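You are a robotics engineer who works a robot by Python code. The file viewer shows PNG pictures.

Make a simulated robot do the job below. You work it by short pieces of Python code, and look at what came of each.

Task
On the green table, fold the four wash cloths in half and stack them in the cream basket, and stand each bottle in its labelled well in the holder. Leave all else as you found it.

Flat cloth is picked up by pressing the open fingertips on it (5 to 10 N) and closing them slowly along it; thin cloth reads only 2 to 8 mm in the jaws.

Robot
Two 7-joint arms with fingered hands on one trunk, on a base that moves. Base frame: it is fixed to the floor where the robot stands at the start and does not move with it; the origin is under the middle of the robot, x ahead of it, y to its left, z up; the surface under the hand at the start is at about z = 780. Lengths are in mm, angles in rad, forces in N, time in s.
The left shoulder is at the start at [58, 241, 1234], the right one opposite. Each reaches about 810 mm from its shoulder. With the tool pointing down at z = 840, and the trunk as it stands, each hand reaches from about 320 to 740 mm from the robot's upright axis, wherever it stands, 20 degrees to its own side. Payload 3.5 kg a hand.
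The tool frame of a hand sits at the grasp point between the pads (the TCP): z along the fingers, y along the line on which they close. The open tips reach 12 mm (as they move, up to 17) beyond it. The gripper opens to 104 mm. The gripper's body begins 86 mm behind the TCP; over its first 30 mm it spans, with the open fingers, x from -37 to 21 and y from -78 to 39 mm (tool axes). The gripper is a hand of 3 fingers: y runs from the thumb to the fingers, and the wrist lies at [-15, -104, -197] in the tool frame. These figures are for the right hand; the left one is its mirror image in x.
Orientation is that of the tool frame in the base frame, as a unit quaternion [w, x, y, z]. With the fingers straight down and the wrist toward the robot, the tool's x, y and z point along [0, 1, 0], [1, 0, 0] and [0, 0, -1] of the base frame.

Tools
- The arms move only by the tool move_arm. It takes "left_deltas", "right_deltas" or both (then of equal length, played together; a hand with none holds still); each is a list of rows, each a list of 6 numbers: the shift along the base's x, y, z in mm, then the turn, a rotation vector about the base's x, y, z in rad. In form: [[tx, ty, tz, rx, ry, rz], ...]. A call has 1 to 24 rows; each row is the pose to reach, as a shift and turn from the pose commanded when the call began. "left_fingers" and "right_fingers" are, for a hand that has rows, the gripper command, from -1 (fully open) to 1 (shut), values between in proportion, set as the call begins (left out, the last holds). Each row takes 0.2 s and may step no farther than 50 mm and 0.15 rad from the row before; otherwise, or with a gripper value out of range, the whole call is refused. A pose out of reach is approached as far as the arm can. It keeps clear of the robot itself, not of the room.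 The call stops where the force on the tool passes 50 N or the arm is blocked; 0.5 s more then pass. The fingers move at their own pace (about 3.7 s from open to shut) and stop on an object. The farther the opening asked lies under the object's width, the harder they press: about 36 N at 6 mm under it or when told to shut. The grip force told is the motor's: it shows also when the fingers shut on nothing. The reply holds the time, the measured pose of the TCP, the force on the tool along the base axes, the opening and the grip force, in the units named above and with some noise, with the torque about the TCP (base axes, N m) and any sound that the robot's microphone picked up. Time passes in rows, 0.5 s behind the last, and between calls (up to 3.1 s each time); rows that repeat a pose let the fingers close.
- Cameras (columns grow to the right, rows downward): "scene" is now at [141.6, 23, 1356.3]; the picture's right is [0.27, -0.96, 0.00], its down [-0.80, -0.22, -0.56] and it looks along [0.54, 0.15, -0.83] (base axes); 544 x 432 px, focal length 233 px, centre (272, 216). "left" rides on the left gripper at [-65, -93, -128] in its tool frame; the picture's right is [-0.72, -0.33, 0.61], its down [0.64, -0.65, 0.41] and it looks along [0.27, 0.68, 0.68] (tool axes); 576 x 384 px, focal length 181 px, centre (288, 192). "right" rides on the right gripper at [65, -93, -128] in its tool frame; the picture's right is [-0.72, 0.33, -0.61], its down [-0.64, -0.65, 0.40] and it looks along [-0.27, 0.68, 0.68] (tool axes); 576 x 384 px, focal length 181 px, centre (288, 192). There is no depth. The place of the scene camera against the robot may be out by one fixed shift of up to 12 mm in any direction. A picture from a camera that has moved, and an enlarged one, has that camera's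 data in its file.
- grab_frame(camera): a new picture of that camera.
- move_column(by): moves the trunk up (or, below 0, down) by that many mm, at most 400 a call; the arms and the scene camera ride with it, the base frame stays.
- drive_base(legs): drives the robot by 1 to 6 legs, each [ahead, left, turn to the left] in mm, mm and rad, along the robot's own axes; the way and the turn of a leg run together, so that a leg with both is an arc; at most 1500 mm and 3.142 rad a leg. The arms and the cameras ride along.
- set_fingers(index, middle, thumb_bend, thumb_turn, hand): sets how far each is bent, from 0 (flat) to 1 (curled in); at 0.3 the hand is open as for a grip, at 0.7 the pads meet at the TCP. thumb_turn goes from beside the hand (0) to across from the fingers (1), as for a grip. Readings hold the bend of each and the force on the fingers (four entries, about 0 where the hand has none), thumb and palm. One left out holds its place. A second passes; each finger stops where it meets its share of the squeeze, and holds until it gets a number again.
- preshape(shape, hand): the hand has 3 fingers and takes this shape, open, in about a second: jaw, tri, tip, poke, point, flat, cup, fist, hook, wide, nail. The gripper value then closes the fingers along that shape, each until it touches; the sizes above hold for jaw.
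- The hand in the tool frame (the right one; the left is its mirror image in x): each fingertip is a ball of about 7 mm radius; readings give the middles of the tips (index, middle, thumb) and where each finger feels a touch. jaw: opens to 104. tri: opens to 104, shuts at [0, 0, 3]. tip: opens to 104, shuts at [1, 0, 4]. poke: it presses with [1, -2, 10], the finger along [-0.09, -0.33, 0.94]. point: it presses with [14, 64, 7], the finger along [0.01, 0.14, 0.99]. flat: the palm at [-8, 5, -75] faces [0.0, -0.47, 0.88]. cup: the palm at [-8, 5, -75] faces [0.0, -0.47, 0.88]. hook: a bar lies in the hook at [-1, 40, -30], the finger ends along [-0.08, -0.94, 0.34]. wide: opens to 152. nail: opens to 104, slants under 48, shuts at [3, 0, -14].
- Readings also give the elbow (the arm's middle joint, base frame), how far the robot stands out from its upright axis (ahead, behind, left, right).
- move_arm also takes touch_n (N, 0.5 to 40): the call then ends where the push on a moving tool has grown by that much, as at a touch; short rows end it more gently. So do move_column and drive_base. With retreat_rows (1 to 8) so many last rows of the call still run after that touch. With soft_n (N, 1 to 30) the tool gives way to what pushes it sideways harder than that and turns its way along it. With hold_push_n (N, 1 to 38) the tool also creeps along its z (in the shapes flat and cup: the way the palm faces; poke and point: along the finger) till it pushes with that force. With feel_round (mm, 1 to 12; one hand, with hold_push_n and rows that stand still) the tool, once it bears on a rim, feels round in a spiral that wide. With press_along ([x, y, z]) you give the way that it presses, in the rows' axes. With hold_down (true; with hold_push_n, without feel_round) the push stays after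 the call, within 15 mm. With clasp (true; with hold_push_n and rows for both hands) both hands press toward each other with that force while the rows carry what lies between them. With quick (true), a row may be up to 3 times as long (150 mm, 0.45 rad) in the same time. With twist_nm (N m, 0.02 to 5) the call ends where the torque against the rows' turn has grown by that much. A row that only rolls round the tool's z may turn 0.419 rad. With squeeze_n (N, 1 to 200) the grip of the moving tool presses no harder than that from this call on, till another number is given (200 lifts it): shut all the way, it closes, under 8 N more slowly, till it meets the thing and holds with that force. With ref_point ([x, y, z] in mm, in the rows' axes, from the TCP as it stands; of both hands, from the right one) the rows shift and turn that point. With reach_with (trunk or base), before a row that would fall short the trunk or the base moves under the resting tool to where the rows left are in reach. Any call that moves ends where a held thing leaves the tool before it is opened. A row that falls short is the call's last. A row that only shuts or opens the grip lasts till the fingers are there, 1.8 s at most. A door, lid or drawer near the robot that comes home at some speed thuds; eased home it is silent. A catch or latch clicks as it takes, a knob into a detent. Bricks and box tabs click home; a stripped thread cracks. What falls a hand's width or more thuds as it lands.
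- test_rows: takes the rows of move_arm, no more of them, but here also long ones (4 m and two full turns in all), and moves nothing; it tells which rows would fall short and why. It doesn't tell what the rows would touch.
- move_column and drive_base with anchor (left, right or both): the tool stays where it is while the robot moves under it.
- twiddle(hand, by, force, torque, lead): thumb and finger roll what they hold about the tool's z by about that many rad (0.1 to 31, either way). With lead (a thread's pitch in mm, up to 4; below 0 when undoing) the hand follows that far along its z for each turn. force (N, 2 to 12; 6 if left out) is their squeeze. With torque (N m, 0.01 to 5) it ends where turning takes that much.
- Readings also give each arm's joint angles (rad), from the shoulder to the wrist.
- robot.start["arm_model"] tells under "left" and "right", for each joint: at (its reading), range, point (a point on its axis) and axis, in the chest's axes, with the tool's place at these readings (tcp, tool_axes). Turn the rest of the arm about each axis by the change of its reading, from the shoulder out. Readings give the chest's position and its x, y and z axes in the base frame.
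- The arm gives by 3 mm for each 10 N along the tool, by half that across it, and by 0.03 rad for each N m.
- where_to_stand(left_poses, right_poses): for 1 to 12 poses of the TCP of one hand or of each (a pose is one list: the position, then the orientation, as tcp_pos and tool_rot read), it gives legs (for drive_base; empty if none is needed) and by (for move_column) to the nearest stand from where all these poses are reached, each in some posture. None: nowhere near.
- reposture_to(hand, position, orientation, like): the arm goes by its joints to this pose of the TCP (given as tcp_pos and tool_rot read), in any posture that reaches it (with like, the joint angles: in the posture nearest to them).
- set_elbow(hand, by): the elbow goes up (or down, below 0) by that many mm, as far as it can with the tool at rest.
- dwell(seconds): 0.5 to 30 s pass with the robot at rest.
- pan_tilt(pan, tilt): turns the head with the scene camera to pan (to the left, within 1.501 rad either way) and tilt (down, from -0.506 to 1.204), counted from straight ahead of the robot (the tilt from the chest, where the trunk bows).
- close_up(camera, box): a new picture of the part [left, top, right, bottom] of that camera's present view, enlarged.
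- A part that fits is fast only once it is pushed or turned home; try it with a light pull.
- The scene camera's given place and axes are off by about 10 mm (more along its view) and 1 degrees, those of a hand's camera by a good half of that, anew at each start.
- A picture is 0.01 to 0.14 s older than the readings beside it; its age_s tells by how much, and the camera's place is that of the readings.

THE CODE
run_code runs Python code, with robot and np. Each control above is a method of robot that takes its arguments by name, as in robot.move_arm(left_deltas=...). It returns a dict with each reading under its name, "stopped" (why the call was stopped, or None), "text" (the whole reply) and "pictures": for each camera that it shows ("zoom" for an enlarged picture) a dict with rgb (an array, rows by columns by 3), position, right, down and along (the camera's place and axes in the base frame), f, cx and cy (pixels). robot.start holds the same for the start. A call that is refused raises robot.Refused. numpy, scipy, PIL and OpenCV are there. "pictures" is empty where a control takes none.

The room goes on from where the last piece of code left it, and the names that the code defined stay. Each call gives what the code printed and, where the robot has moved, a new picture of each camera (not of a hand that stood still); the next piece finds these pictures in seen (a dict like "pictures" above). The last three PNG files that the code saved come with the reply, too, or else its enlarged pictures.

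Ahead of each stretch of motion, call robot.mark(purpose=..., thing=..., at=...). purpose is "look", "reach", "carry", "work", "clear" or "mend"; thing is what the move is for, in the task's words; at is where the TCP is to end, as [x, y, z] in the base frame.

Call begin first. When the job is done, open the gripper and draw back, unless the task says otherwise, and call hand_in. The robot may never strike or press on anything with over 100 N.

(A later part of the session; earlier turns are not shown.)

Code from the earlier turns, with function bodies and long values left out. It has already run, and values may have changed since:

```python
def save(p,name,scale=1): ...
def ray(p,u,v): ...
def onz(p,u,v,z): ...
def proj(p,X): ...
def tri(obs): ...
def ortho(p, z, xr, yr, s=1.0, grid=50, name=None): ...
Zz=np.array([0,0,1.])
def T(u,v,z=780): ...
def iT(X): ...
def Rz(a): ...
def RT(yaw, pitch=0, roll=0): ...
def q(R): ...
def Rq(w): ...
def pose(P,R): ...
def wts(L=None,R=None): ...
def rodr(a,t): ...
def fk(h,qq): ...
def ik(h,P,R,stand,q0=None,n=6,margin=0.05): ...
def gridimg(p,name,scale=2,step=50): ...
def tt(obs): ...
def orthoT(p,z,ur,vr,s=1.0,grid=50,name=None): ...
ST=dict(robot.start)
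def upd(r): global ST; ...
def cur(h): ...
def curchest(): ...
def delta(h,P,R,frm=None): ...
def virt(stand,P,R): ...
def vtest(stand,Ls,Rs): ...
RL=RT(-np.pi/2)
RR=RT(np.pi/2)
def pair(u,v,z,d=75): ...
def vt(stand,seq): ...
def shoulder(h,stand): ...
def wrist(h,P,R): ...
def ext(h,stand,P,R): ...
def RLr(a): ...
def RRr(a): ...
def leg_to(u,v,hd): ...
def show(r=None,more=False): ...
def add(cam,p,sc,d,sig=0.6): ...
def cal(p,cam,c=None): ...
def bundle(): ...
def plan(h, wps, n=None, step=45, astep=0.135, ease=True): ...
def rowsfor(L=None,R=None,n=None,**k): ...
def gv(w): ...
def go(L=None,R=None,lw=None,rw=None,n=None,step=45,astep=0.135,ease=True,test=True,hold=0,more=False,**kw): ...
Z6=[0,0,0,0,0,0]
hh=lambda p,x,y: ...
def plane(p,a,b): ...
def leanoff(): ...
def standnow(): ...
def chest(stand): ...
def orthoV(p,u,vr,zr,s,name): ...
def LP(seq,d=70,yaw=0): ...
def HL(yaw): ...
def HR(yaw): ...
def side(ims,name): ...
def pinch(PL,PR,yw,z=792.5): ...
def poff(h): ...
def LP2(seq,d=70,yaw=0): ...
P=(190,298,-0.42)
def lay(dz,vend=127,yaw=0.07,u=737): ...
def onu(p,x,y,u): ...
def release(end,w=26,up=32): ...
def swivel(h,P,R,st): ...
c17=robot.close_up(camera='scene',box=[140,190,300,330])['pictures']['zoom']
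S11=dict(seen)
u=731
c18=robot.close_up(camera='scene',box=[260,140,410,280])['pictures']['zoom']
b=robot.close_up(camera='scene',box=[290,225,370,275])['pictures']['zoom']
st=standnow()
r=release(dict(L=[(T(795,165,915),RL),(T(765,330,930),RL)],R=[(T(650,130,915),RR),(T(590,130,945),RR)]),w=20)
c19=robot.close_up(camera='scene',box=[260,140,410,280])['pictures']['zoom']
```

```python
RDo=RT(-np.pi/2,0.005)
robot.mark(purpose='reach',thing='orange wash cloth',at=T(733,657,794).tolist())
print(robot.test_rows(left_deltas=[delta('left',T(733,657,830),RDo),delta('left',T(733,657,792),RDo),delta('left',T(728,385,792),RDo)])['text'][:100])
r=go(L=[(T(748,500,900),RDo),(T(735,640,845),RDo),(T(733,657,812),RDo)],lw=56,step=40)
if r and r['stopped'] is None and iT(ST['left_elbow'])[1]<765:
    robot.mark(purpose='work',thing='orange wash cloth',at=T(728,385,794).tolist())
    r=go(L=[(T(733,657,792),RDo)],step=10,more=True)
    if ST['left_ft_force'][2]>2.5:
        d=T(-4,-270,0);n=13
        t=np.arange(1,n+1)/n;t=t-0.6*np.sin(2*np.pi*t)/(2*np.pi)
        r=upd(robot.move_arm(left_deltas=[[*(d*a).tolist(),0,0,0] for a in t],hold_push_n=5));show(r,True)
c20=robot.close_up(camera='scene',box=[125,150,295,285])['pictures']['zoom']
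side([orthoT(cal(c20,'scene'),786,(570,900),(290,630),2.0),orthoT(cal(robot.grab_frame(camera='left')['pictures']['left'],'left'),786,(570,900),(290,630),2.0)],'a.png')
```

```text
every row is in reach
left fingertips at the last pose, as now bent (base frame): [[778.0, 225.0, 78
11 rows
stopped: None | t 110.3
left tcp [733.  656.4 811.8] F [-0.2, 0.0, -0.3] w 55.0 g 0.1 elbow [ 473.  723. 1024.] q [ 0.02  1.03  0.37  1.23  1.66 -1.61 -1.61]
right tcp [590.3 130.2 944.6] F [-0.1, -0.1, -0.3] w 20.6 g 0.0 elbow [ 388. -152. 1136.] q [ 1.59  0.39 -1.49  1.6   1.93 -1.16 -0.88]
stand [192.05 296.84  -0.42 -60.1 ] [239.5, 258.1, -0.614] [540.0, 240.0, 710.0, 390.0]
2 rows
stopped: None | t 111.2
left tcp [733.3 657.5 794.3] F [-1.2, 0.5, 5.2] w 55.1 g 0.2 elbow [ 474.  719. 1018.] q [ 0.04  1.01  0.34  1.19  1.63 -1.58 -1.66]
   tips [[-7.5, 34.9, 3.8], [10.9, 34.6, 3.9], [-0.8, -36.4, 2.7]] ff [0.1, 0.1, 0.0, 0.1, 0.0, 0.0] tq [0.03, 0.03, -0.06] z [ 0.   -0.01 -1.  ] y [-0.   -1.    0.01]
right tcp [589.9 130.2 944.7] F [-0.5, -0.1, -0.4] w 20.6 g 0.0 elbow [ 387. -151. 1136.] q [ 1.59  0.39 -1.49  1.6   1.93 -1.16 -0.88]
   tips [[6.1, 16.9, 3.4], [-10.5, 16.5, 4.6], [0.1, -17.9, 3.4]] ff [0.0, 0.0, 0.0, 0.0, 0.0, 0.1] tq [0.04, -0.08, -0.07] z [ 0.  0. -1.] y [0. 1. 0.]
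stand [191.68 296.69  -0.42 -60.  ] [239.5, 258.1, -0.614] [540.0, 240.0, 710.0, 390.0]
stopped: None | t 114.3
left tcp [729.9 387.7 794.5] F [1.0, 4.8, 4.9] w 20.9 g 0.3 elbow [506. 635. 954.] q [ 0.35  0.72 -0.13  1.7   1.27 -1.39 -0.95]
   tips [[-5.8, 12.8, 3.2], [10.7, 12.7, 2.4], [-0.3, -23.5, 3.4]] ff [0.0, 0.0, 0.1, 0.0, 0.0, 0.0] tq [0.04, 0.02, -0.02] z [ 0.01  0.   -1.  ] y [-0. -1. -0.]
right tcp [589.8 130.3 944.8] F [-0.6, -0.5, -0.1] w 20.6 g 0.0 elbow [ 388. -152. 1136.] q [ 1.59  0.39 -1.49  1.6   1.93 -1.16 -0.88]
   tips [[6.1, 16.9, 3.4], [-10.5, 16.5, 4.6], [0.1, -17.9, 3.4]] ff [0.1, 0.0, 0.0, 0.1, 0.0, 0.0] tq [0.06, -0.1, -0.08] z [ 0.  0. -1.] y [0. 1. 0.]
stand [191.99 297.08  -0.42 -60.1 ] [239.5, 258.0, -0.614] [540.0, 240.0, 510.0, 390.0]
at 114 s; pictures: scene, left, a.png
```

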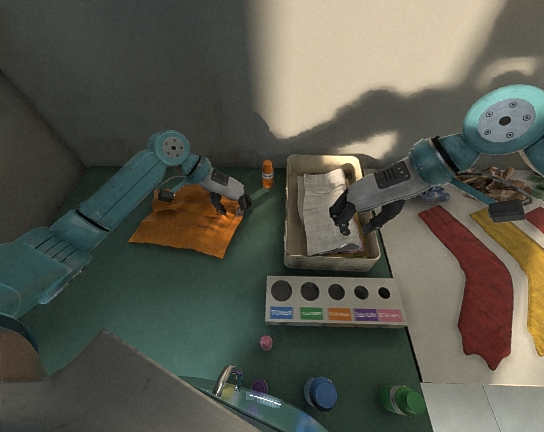

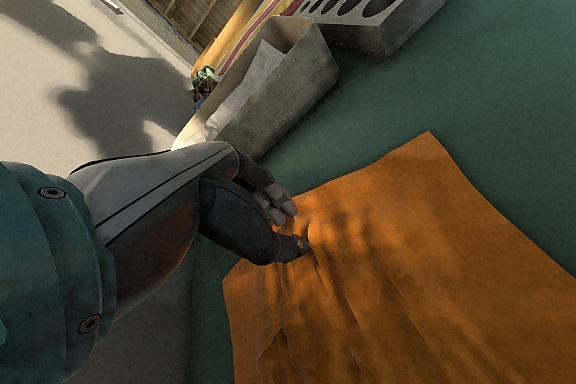

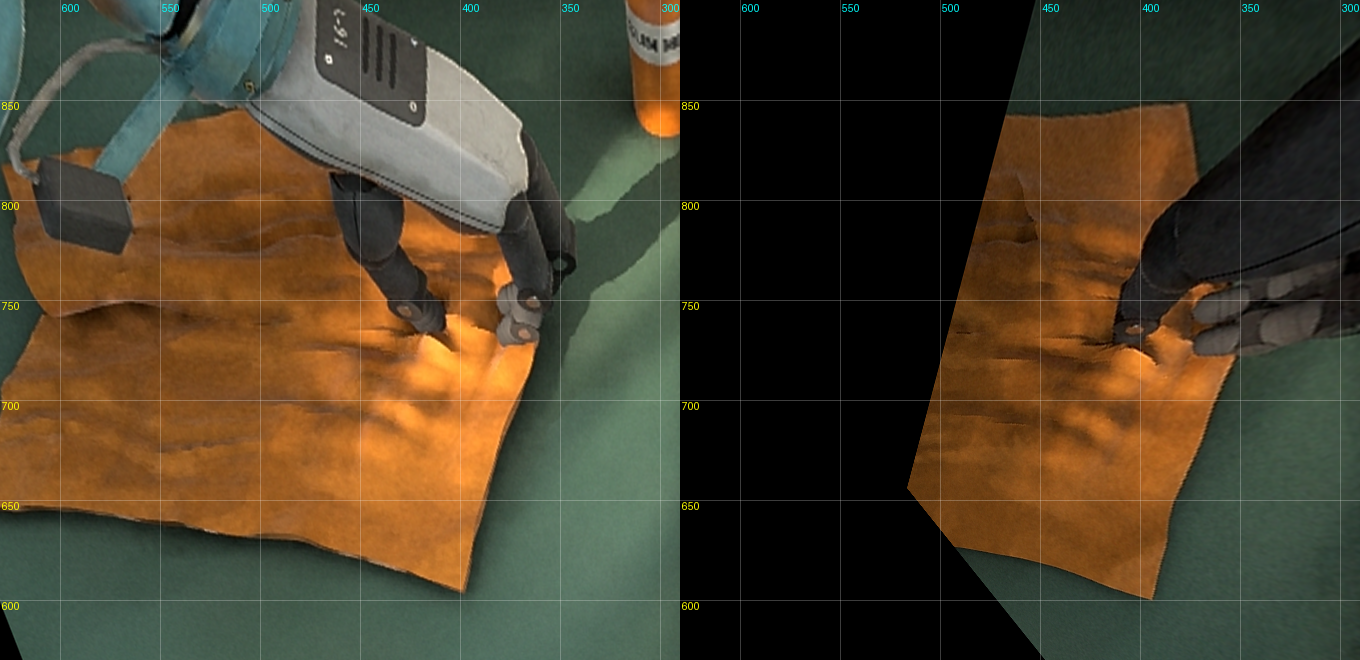

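```python
robot.mark(purpose='clear',thing='orange wash cloth',at=T(775,380,900).tolist())
p,R_=cur('left')
rows=rowsfor(L=[(p+Zz*25,R_),(T(770,365,905),RL)],step=30)
rows['left_deltas']=[[0,0,1,0,0,0]]+rows['left_deltas']
r=upd(robot.move_arm(**rows,left_fingers=gv(59)));show(r,True)
c20=robot.close_up(camera='scene',box=[115,150,285,285])['pictures']['zoom'];gridimg(c20,'b.png')
side([orthoT(cal(c20,'scene'),786,(570,900),(320,680),2.0),orthoT(cal(r['pictures']['left'],'left'),786,(570,900),(320,680),2.0)],'a.png')
```

```text
stopped: None | t 116.0
left tcp [768.8 364.5 902.5] F [-0.5, 0.0, -0.4] w 59.5 g 0.0 elbow [567. 610. 991.] q [ 0.68  0.74 -0.19  1.67  1.34 -1.6  -0.79]
   tips [[-6.2, 37.3, 4.1], [10.7, 37.2, 4.0], [1.1, -38.2, 2.7]] ff [0.1, 0.1, 0.0, 0.0, 0.1, 0.0] tq [-0.04, -0.03, 0.0] z [ 0. -0. -1.] y [-0. -1.  0.]
right tcp [589.9 130.2 944.8] F [-0.8, 0.2, 0.0] w 20.6 g 0.0 elbow [ 388. -152. 1137.] q [ 1.59  0.39 -1.49  1.6   1.93 -1.16 -0.88]
   tips [[6.1, 16.9, 3.4], [-10.5, 16.5, 4.6], [0.1, -17.9, 3.4]] ff [0.0, 0.0, 0.0, 0.1, 0.0, 0.0] tq [-0.03, -0.12, -0.07] z [ 0.  0. -1.] y [0. 1. 0.]
stand [192.03 296.94  -0.42 -60.1 ] [239.5, 258.1, -0.614] [540.0, 240.0, 510.0, 390.0]
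Traceback (most recent call last):
  File "code55", line 8, in <module>
    side([orthoT(cal(c20,'scene'),786,(570,900),(320,680),2.0),orthoT(cal(r['pictures']['left'],'left'),786,(570,900),(320,680),2.0)],'a.png')
                                                                          ~~~~~~~~~~~~~^^^^^^^^
KeyError: 'left'
at 116 s; pictures: scene, left, b.png
```

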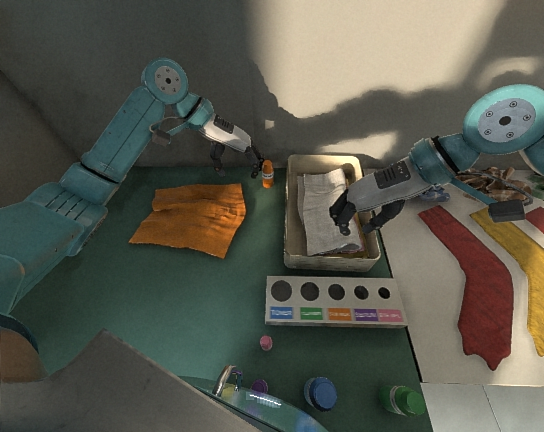

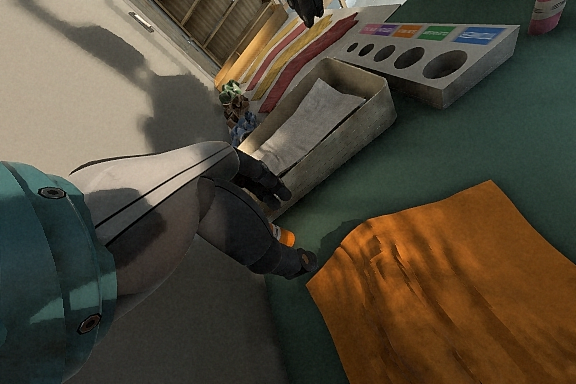

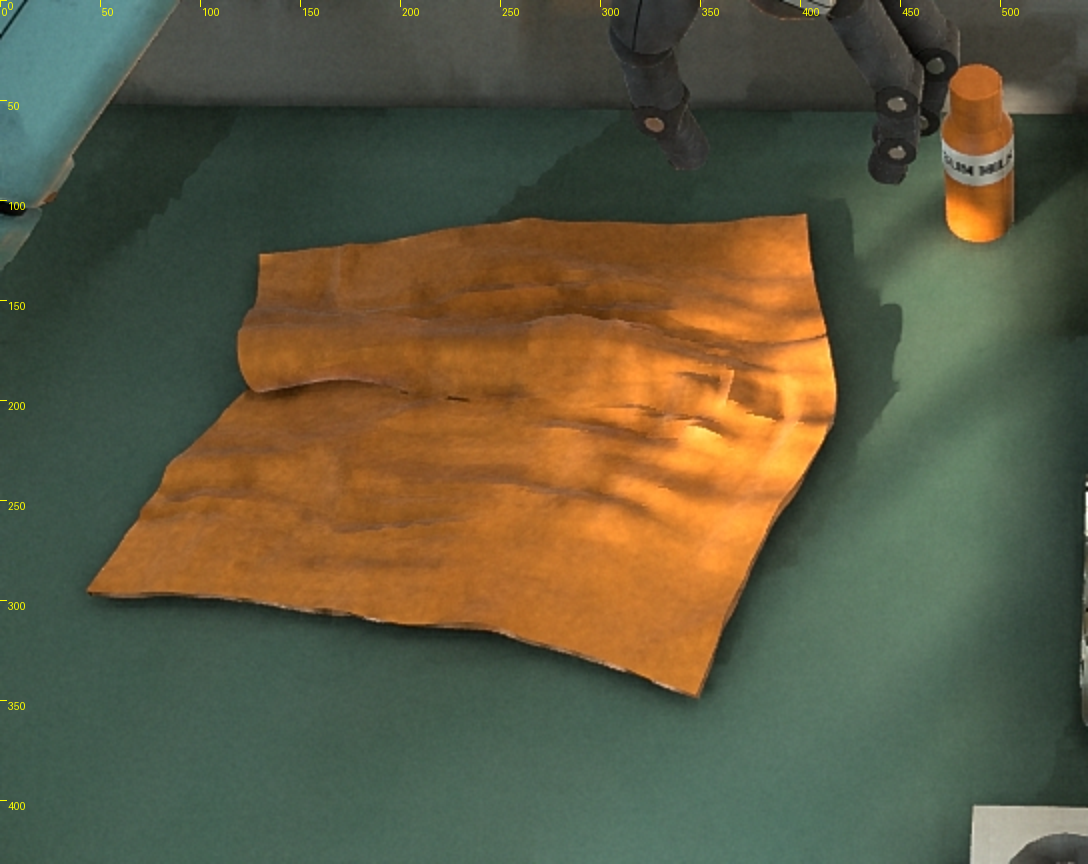

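```python
g=cal(c20,'scene')
C={n:iT(onz(g,x/2,y/2,786))[:2] for n,(x,y) in dict(NL=(87,593),NR=(699,695),FR=(806,214),FL=(259,255)).items()}
print(C)
for a,b in(('NR','NL'),('FR','FL'),('NR','FR'),('NL','FL')): d=C[b]-C[a];print(a,b,np.linalg.norm(d).round(),np.arctan2(d[0],d[1]).round(3))
side([orthoT(g,786,(570,900),(320,680),2.0),orthoT(cal(seen['left'],'left'),786,(570,900),(320,680),2.0)],'a.png')
K2=(192,395,-0.17)
for sp in (42,48):
    en=(C['NL']-C['NR']);en/=np.linalg.norm(en);ef=(C['FL']-C['FR']);ef/=np.linalg.norm(ef)
    pn=(C['NL']+C['NR'])/2+sp*np.array([en[1],-en[0]]);pf=(C['FL']+C['FR'])/2-sp*np.array([ef[1],-ef[0]])
    yn=-np.arctan2(en[0],en[1]);yf=-np.arctan2(ef[0],ef[1]);print(pn,yn,pf,yf)
    print(vtest(K2,[(T(*pf,900),HL(yf)),(T(*pf,830),HL(yf)),(T(*pf,792),HL(yf))],[(T(620,350,930),HR(0)),(T(*pn,850),HR(yn)),(T(*pn,792),HR(yn))])['text'][:300])
```

```text
{'NL': array([644.92, 638.64]), 'NR': array([605.14, 394.59]), 'FR': array([848.44, 378.12]), 'FL': array([820.54, 625.94])}
NR NL 247.0 0.162
FR FL 249.0 -0.112
NR FR 244.0 1.638
NL FL 176.0 1.643
[666.48 509.86] -0.16155516265887787 [792.75 497.33] 0.1121135645180706
every row is in reach
left fingertips at the last pose, as now bent (base frame): [[814.0, 57.0, 789.0], [830.0, 51.0, 789.0], [845.0, 126.0, 788.0]]
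right fingertips at the last pose, as now bent (base frame): [[727.0, 173.0, 788.0], [741.0, 163.0, 788.0], [712.0, 141.0, 789.0]]
[672.41 508.9 ] -0.16155516265887787 [786.79 496.66] 0.1121135645180706
every row is in reach
left fingertips at the last pose, as now bent (base frame): [[808.0, 59.0, 789.0], [824.0, 53.0, 789.0], [839.0, 128.0, 788.0]]
right fingertips at the last pose, as now bent (base frame): [[732.0, 170.0, 788.0], [746.0, 160.0, 788.0], [717.0, 137.0, 789.0]]
at 116 s; pictures: scene, a.png
```

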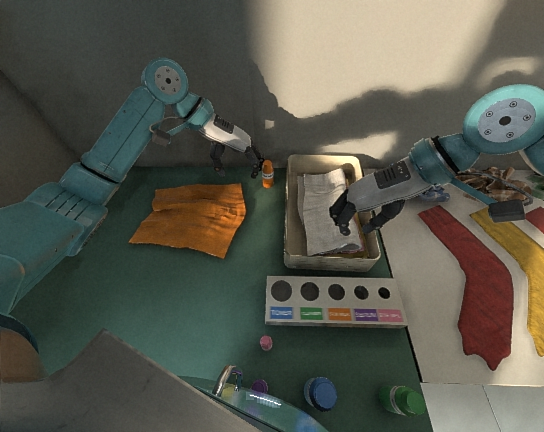

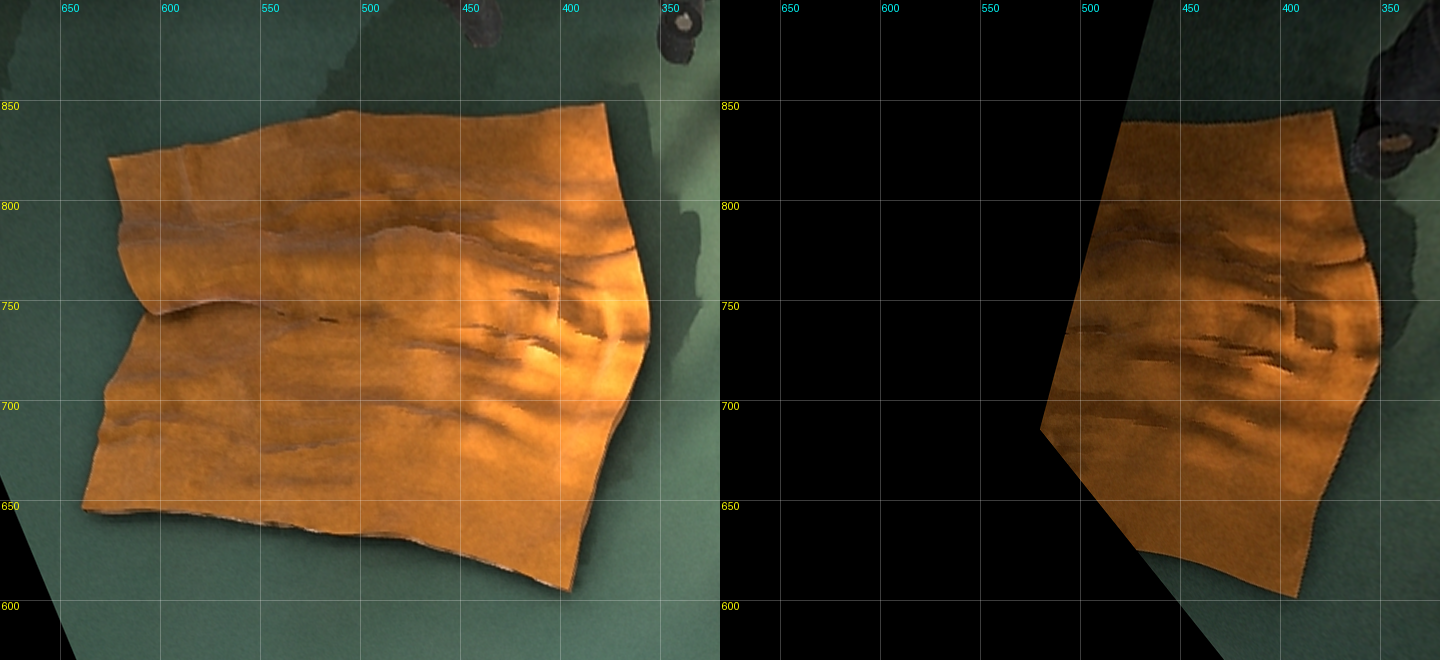

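```python
for st in [P,(195,295,-0.44)]:
    print(st,ext('left',st,T(810,103,845),RL),ext('right',st,T(652,120,845),RR),vt(st,[(731,290,1003,79),(731,228,935,79),(731,112,845,79),(731,112,880,79)])['text'][:100])
robot.mark(purpose='reach',thing='orange wash cloth',at=T(797,497,794).tolist())
r=upd(robot.drive_base(legs=[leg_to(*K2)]));show(r)
yn,yf=-0.16,0.11;pn=(678,509);pf=(797,497)
if r['stopped'] is None:
    r=go(L=[(T(797,520,870),HL(yf)),(T(797,499,835),HL(yf)),(T(*pf,818),HL(yf))],R=[(T(640,420,920),HR(yn)),(T(672,500,860),HR(yn)),(T(*pn,818),HR(yn))],lw=56,rw=56,step=30,more=True)
```

```text
(190, 298, -0.42) 562 525 every row is in reach
left fingertips at the last pose, as now bent (base frame): [[805.0, -81.0, 87
(195, 295, -0.44) 551 525 every row is in reach
left fingertips at the last pose, as now bent (base frame): [[807.0, -66.0, 87
stopped: None | t 117.1
left tcp [730.2 616.3 902.1] F [0.5, 0.3, -0.5] w 59.5 g 0.0 elbow [471. 798. 991.] q [ 0.68  0.74 -0.19  1.67  1.34 -1.6  -0.79]
right tcp [618.2 343.6 945. ] F [0.1, -0.1, -0.2] w 20.6 g 0.0 elbow [ 496.   17. 1137.] q [ 1.59  0.39 -1.49  1.6   1.93 -1.16 -0.88]
stand [190.94 401.54  -0.16 -60.  ] [261.2, 356.1, -0.356] [540.0, 240.0, 510.0, 390.0]
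11 rows
stopped: None | t 119.7
left tcp [797.  494.5 818.3] F [-0.4, -0.1, -0.1] w 54.7 g 0.1 elbow [535. 688. 988.] q [ 0.94  0.38 -0.46  1.12  1.18 -1.43 -1.08]
   tips [[-6.0, 35.4, 4.1], [11.1, 35.2, 3.8], [-1.1, -35.9, 2.3]] ff [0.0, 0.1, 0.0, 0.0, 0.0, 0.1] tq [0.0, -0.04, 0.02] z [ 0.   -0.02 -1.  ] y [ 0.11 -0.99  0.02]
right tcp [678.3 506.  817.3] F [-0.2, 0.0, 0.6] w 54.2 g 0.2 elbow [ 511.  179. 1075.] q [ 1.4  -0.16 -1.65  0.99  1.65 -0.77 -0.56]
   tips [[6.4, 35.0, 4.7], [-10.9, 34.9, 4.0], [0.3, -36.9, 2.7]] ff [0.1, 0.0, 0.0, 0.0, 0.0, 0.1] tq [-0.07, -0.07, -0.03] z [ 0.    0.02 -1.  ] y [0.16 0.99 0.02]
stand [190.88 398.23  -0.16 -60.7 ] [261.2, 356.0, -0.356] [620.0, 240.0, 410.0, 300.0]
at 120 s; pictures: scene, right, left
```

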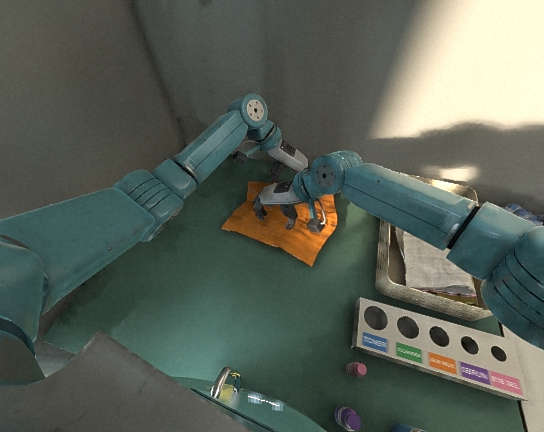

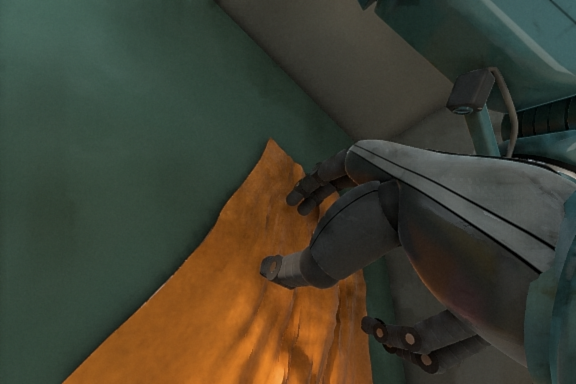

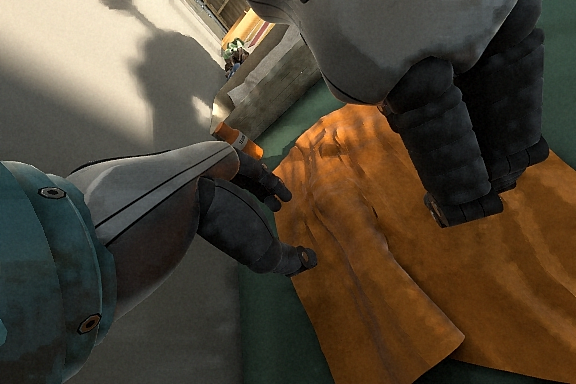

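```python
print(iT(onz(cal(seen['right'],'right'),272,139,788)))
robot.mark(purpose='work',thing='orange wash cloth',at=T(800,480,1000).tolist())
r=upd(robot.move_arm(**rowsfor(L=[(T(798,497,792),HL(yf))],R=[(T(677,509,792),HR(yn))],step=9)));show(r,True)
if r['stopped'] is None and min(ST['left_ft_force'][2],ST['right_ft_force'][2])>3:
    r=upd(robot.move_arm(left_deltas=[Z6]*3,right_deltas=[Z6]*3,left_fingers=1,right_fingers=1,hold_push_n=7));show(r,True)
```

```text
[641.59 640.61 788.  ]
stopped: None | t 120.9
left tcp [798. 496. 795.] F [-2.2, 0.1, 5.9] w 54.8 g 0.2 elbow [533. 684. 985.] q [ 0.92  0.37 -0.46  1.05  1.18 -1.38 -1.15]
   tips [[-6.0, 35.4, 4.1], [11.1, 35.2, 3.8], [-1.3, -35.5, 3.0]] ff [0.0, 0.0, 0.1, 0.0, 0.0, 0.1] tq [0.03, -0.05, 0.01] z [ 0.01 -0.02 -1.  ] y [ 0.11 -0.99  0.02]
right tcp [677.  509.  794.5] F [-0.4, -1.0, 4.6] w 54.7 g 0.0 elbow [ 505.  190. 1061.] q [ 1.34 -0.19 -1.65  0.91  1.65 -0.75 -0.62]
   tips [[5.9, 33.6, 4.1], [-10.9, 34.9, 4.0], [0.3, -36.9, 2.7]] ff [0.0, 0.0, 0.0, 0.0, 0.0, 0.0] tq [-0.08, 0.02, -0.01] z [ 0.    0.02 -1.  ] y [0.16 0.99 0.02]
stand [190.27 398.01  -0.16 -60.5 ] [261.2, 356.0, -0.356] [620.0, 240.0, 410.0, 300.0]
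stopped: None | t 125.0
left tcp [797.7 494.7 793.8] F [-1.4, -0.7, 8.4] w 0.0 g 35.5 elbow [533. 683. 984.] q [ 0.92  0.36 -0.46  1.04  1.17 -1.38 -1.15]
   tips [[-6.8, -1.6, 2.5], [10.8, -1.9, 3.2], [0.4, -17.3, 1.7]] ff [0.1, 0.0, 0.0, 0.0, 0.1, 0.0] tq [0.08, 0.03, -0.05] z [ 0.01 -0.02 -1.  ] y [ 0.11 -0.99  0.02]
right tcp [676.7 508.6 793.5] F [-2.2, -2.9, 7.1] w 0.0 g 36.1 elbow [ 504.  190. 1060.] q [ 1.34 -0.19 -1.65  0.91  1.64 -0.75 -0.62]
   tips [[4.7, -4.3, 1.6], [-10.8, -4.6, 2.1], [0.5, -20.7, 2.0]] ff [0.0, 0.0, 0.0, 0.1, 0.1, 0.0] tq [-0.13, -0.01, -0.04] z [ 0.01  0.02 -1.  ] y [0.16 0.99 0.02]
stand [189.95 397.7   -0.16 -60.6 ] [261.2, 356.0, -0.356] [620.0, 240.0, 400.0, 300.0]
at 125 s; pictures: scene, right, left
```

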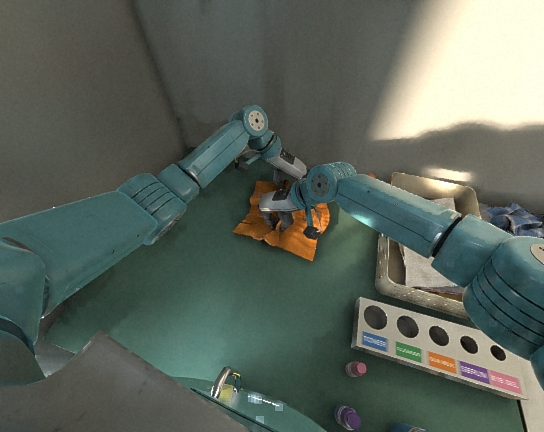

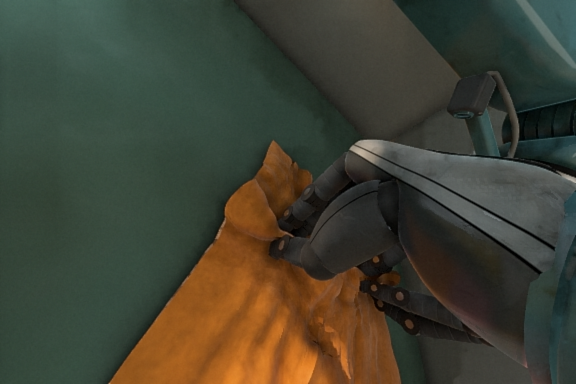

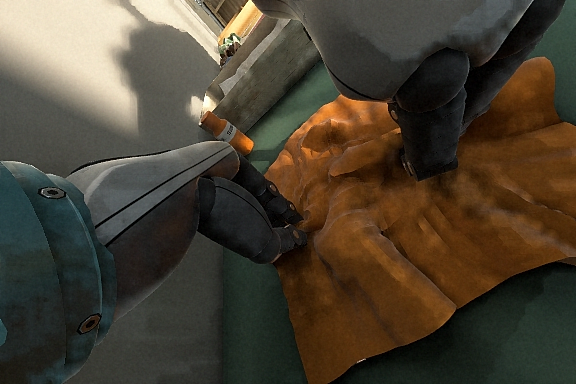

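```python
a=LP2([(734,500,835)],d=72,yaw=0.04);b=LP2([(728,485,1005)],d=79,yaw=0.12)
r=go(L=a['L']+b['L'],R=a['R']+b['R'],step=18,more=True)
c21=robot.close_up(camera='scene',box=[170,110,370,270])['pictures']['zoom']
```

```text
14 rows
stopped: None | t 128.3
left tcp [ 805.8  486.8 1001.5] F [-4.3, -0.4, -0.7] w 0.0 g 36.4 elbow [ 579.  684. 1064.] q [ 1.24  0.39 -0.42  1.23  1.24 -1.73 -0.8 ]
   tips [[-6.1, -2.7, 2.7], [10.8, -1.9, 3.2], [0.4, -17.3, 1.7]] ff [0.1, 0.1, 0.0, 0.1, 0.0, 0.1] tq [0.0, 0.12, -0.01] z [-0.   -0.02 -1.  ] y [ 0.12 -0.99  0.02]
right tcp [ 648.9  488.6 1001.9] F [4.5, -0.5, -0.7] w 0.0 g 35.8 elbow [ 529.  147. 1174.] q [ 1.72 -0.06 -1.48  1.22  1.92 -1.1  -0.65]
   tips [[5.5, -4.0, 1.4], [-10.8, -4.6, 2.1], [1.0, -19.4, 2.0]] ff [0.0, 0.0, 0.0, 0.0, 0.0, 0.1] tq [0.09, -0.01, 0.0] z [-0.    0.02 -1.  ] y [-0.12  0.99  0.02]
stand [190.85 398.35  -0.16 -60.  ] [261.2, 356.0, -0.356] [640.0, 240.0, 410.0, 300.0]
at 129 s; pictures: scene, right, left, 281_zoom.png
```

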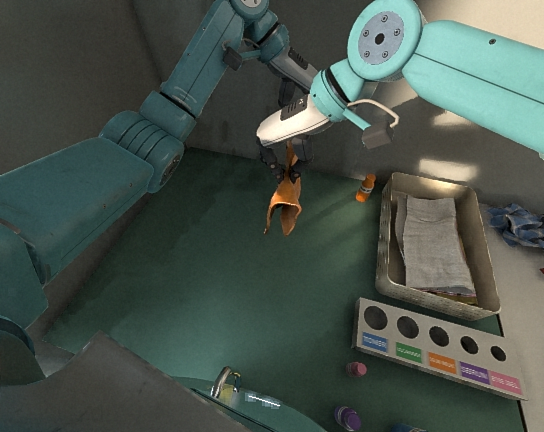

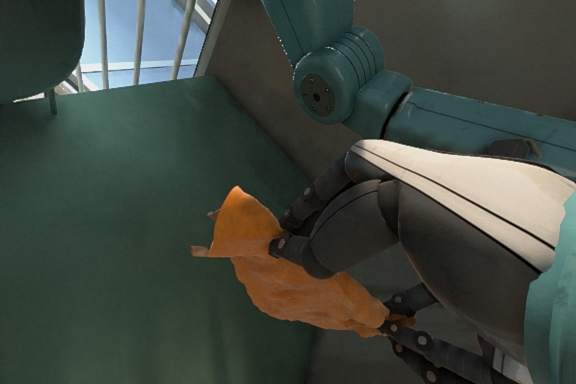

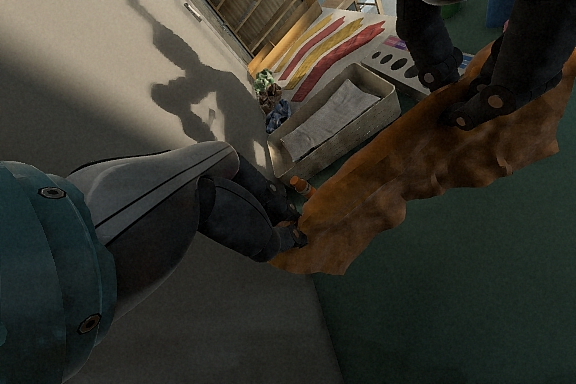

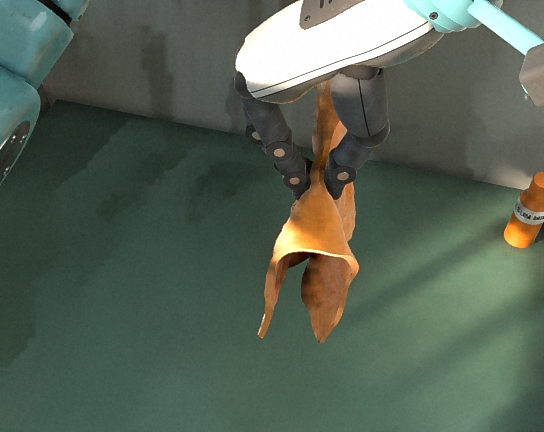

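```python
def bright(p,g=0.6):
    q_=dict(p);q_['rgb']=(255*(np.asarray(p['rgb'])/255.)**g).astype('uint8');return q_
a=robot.close_up(camera='left',box=[260,20,576,290])['pictures']['zoom'];gridimg(bright(a),'a.png')
b=robot.close_up(camera='right',box=[170,170,430,350])['pictures']['zoom'];gridimg(bright(b),'b.png')
c=robot.close_up(camera='scene',box=[360,160,520,330])['pictures']['zoom']
side([orthoT(cal(c,'scene'),850,(540,930),(10,290),2.0),orthoT(cal(c,'scene'),813,(540,930),(10,290),2.0)],'c.png')
```

```text
at 130 s; pictures: a.png, b.png, c.png
```

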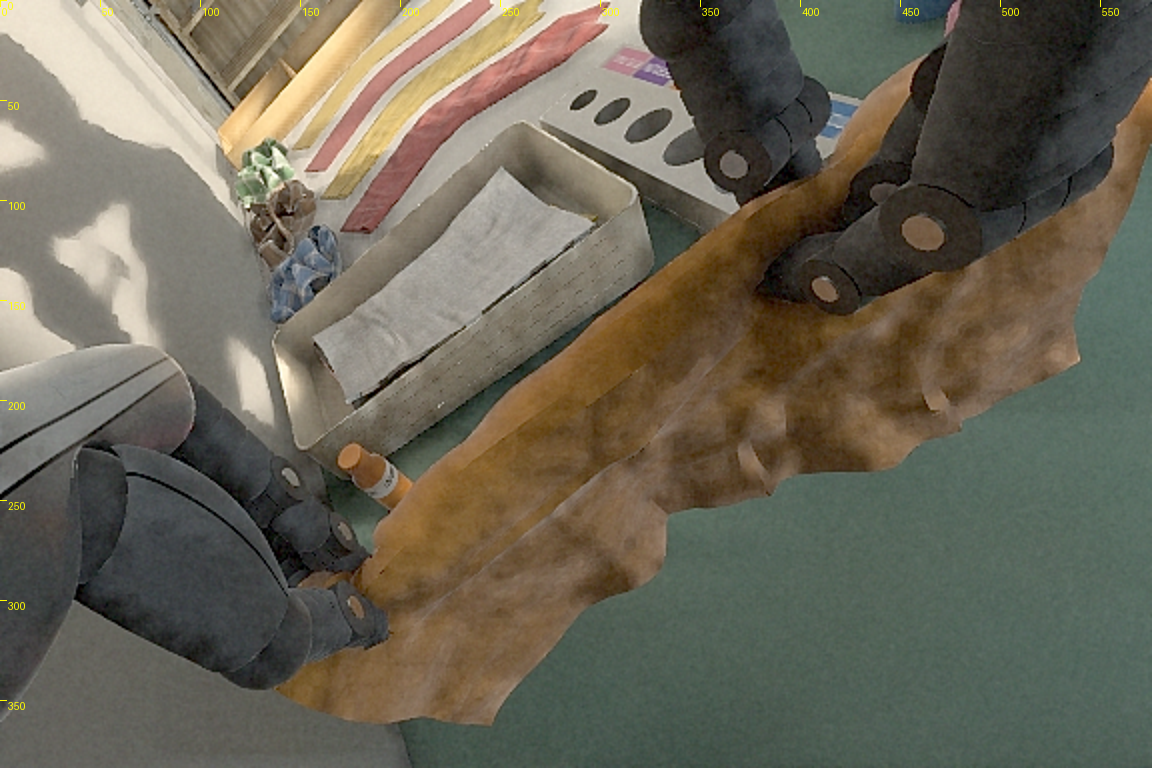

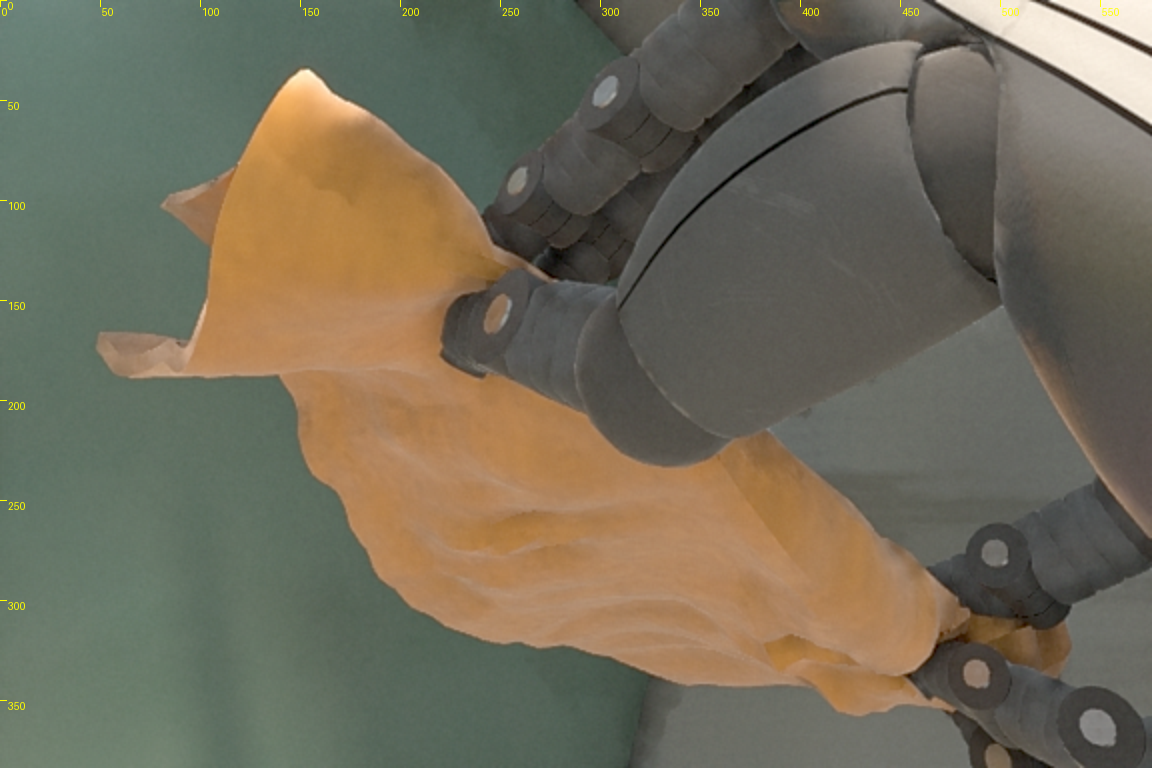

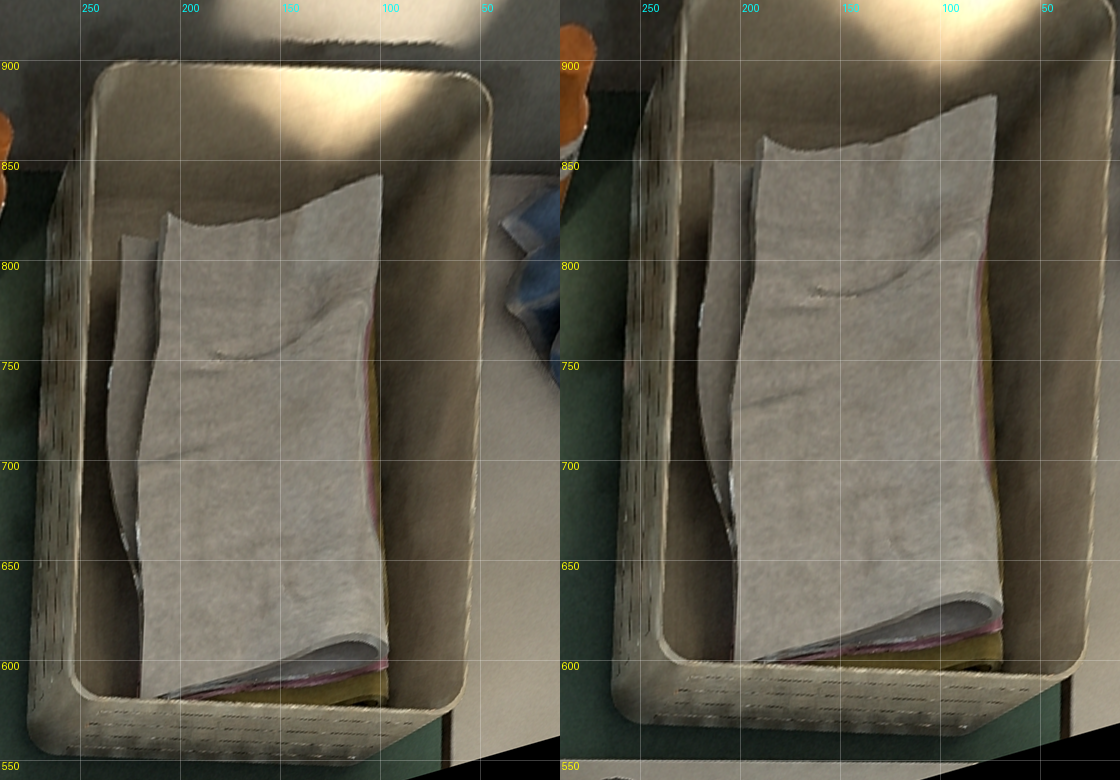

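```python
robot.mark(purpose='carry',thing='orange wash cloth',at=T(806,104,845).tolist())
r=upd(robot.drive_base(legs=[leg_to(192,297,-0.43)]));show(r)
u=731
if r['stopped'] is None:
    r=go(**LP2([(u,232,975),(u,228,934),(u,211,908),(u,175,896),(u,138,871),(u,112,845)],d=76,yaw=0.02),step=17,more=True)
c22=robot.close_up(camera='scene',box=[260,140,410,280])['pictures']['zoom'];gridimg(c22,'a.png')
b=robot.close_up(camera='scene',box=[285,222,375,277])['pictures']['zoom'];gridimg(b,'b.png')
```

```text
stopped: None | t 132.1
left tcp [ 809.2  218.4 1001.4] F [-4.4, 1.3, 0.1] w 0.0 g 35.6 elbow [ 643.  469. 1064.] q [ 1.24  0.39 -0.42  1.22  1.24 -1.73 -0.8 ]
right tcp [ 657.7  261.7 1002.7] F [4.1, -2.0, -0.6] w 0.0 g 35.8 elbow [ 451.  -36. 1174.] q [ 1.72 -0.06 -1.48  1.22  1.92 -1.1  -0.66]
stand [192.25 296.81  -0.43 -60.1 ] [249.1, 257.1, -0.62] [640.0, 240.0, 410.0, 300.0]
16 rows
stopped: None | t 137.0
left tcp [807.6 104.6 845.5] F [-1.1, 1.0, 0.3] w 0.0 g 36.1 elbow [ 609.  394. 1023.] q [ 1.13  0.12 -0.54  0.87  1.   -1.26 -0.84]
   tips [[-6.1, -2.7, 2.7], [10.8, -1.9, 3.2], [-1.6, -15.7, 3.4]] ff [0.1, 0.0, 0.0, 0.0, 0.1, 0.0] tq [-0.08, 0.01, 0.02] z [-0.   -0.02 -1.  ] y [ 0.02 -1.    0.02]
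right tcp [655.2 122.1 845.3] F [1.0, 0.1, 0.3] w 0.0 g 36.0 elbow [ 416.  -88. 1085.] q [ 1.43  0.15 -1.51  1.05  1.95 -1.18 -1.28]
   tips [[5.5, -4.0, 1.4], [-10.6, -4.2, 1.9], [1.5, -18.7, 2.0]] ff [0.1, 0.1, 0.1, 0.0, 0.0, 0.0] tq [-0.01, -0.03, -0.01] z [-0.    0.02 -1.  ] y [-0.02  1.    0.02]
stand [192.37 297.05  -0.43 -60.7 ] [249.0, 256.7, -0.622] [680.0, 240.0, 330.0, 320.0]
at 137 s; pictures: scene, right, left, a.png, b.png
```

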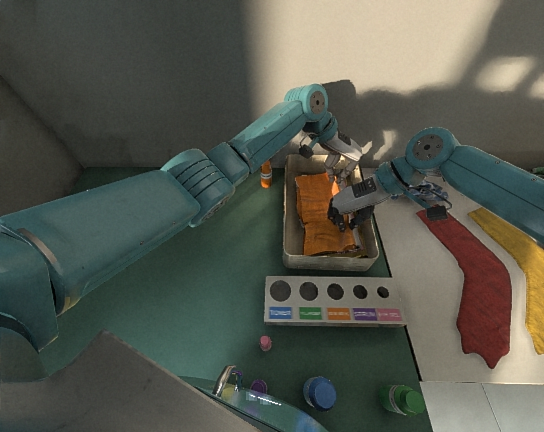

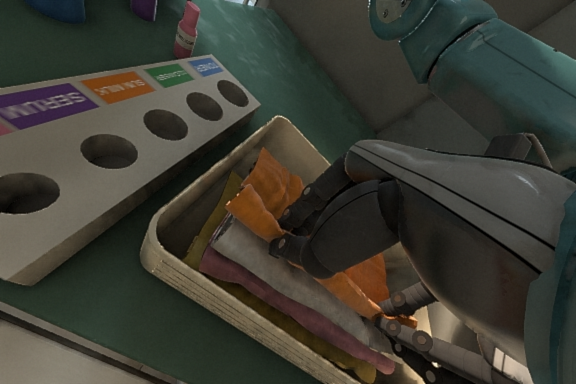

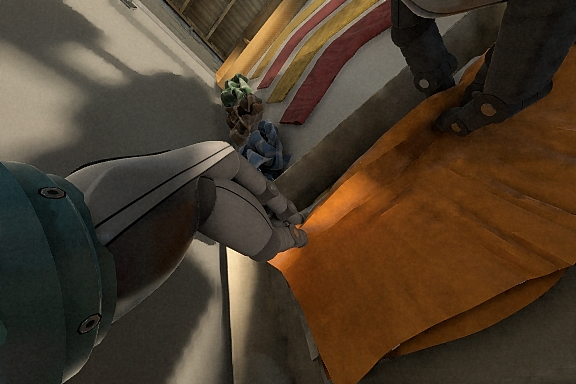

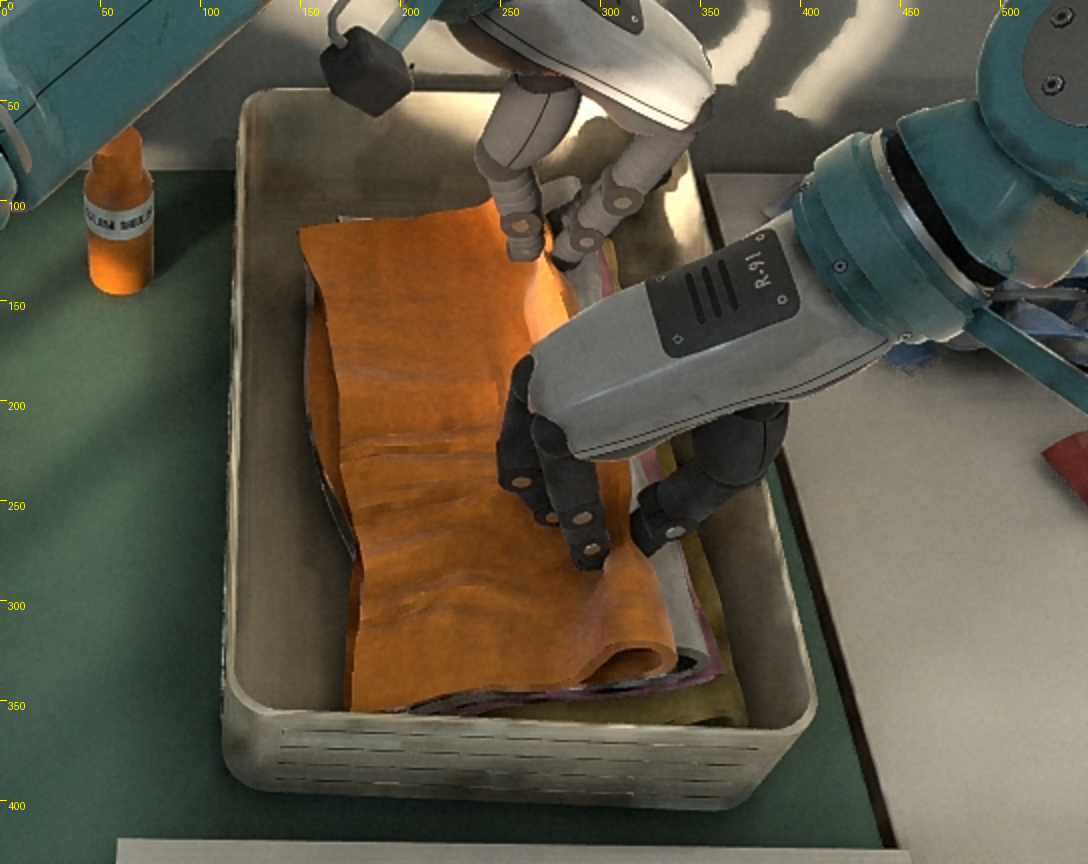

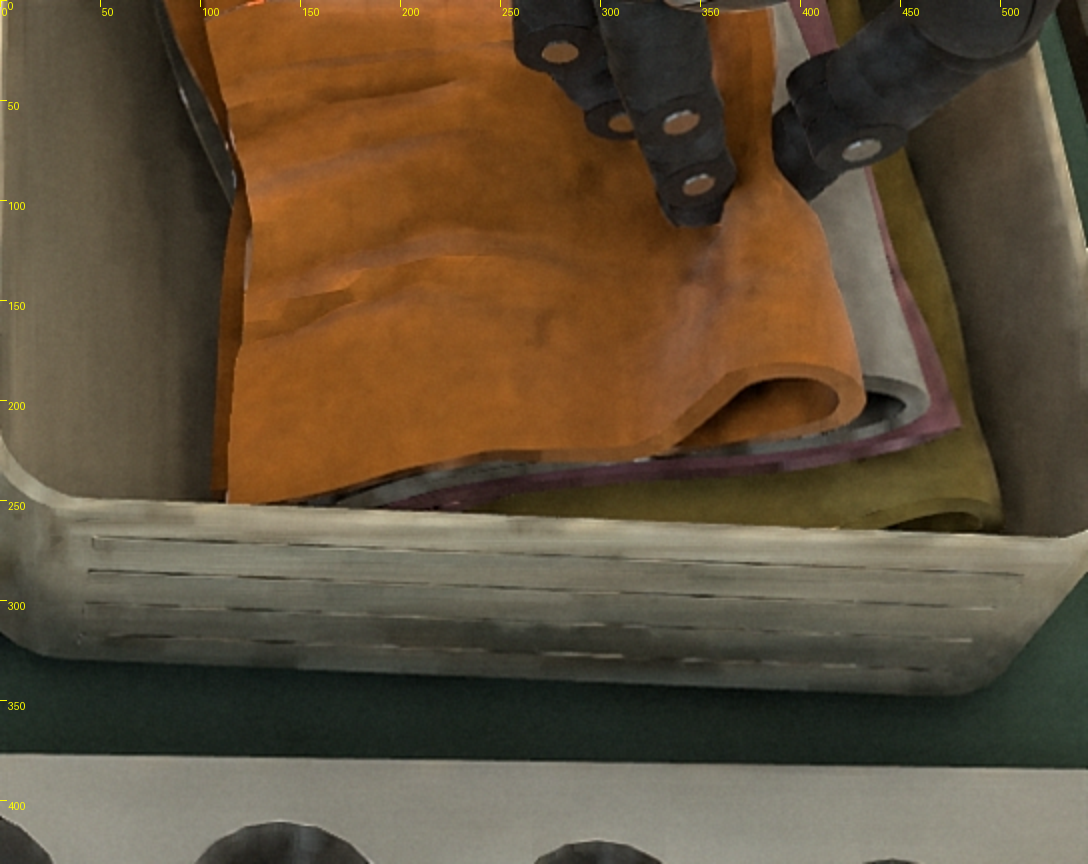

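```python
robot.mark(purpose='clear',thing='orange wash cloth',at=T(835,295,925).tolist())
RO=RT(np.radians(-68))
r=release(dict(L=[(T(808,170,920),RL),(T(835,296,925),RO)],R=[(T(640,110,920),RT(1.3)),(T(560,20,965),RT(0.5))]),w=20)
c23=robot.close_up(camera='scene',box=[250,140,400,280])['pictures']['zoom'];gridimg(c23,'a.png')
```

```text
stopped: None | t 140.8
left tcp [835.4 296.2 924.8] F [0.2, -0.3, -1.0] w 19.4 g 0.1 elbow [ 603.  545. 1001.] q [ 0.9   0.57 -0.3   1.53  1.02 -1.51 -0.42]
   tips [[-6.3, 16.3, 4.0], [11.1, 17.0, 3.9], [0.5, -18.2, 3.1]] ff [0.0, 0.0, 0.1, 0.0, 0.0, 0.0] tq [-0.05, 0.04, -0.02] z [ 0.01 -0.   -1.  ] y [ 0.38 -0.93  0.  ]
right tcp [559.8  20.1 964.5] F [-0.1, 0.3, 0.3] w 21.4 g 0.0 elbow [ 271. -234. 1177.] q [ 1.75  0.86 -1.64  2.14  1.29 -0.92  0.46]
   tips [[6.2, 17.1, 4.2], [-11.0, 17.4, 4.0], [0.5, -18.2, 3.0]] ff [0.0, 0.1, 0.1, 0.0, 0.0, 0.0] tq [-0.06, 0.01, -0.05] z [ 0.  0. -1.] y [0.88 0.48 0.  ]
stand [192.47 297.07  -0.43 -60.6 ] [249.0, 256.7, -0.622] [640.0, 240.0, 470.0, 510.0]
at 141 s; pictures: scene, right, left, a.png
```

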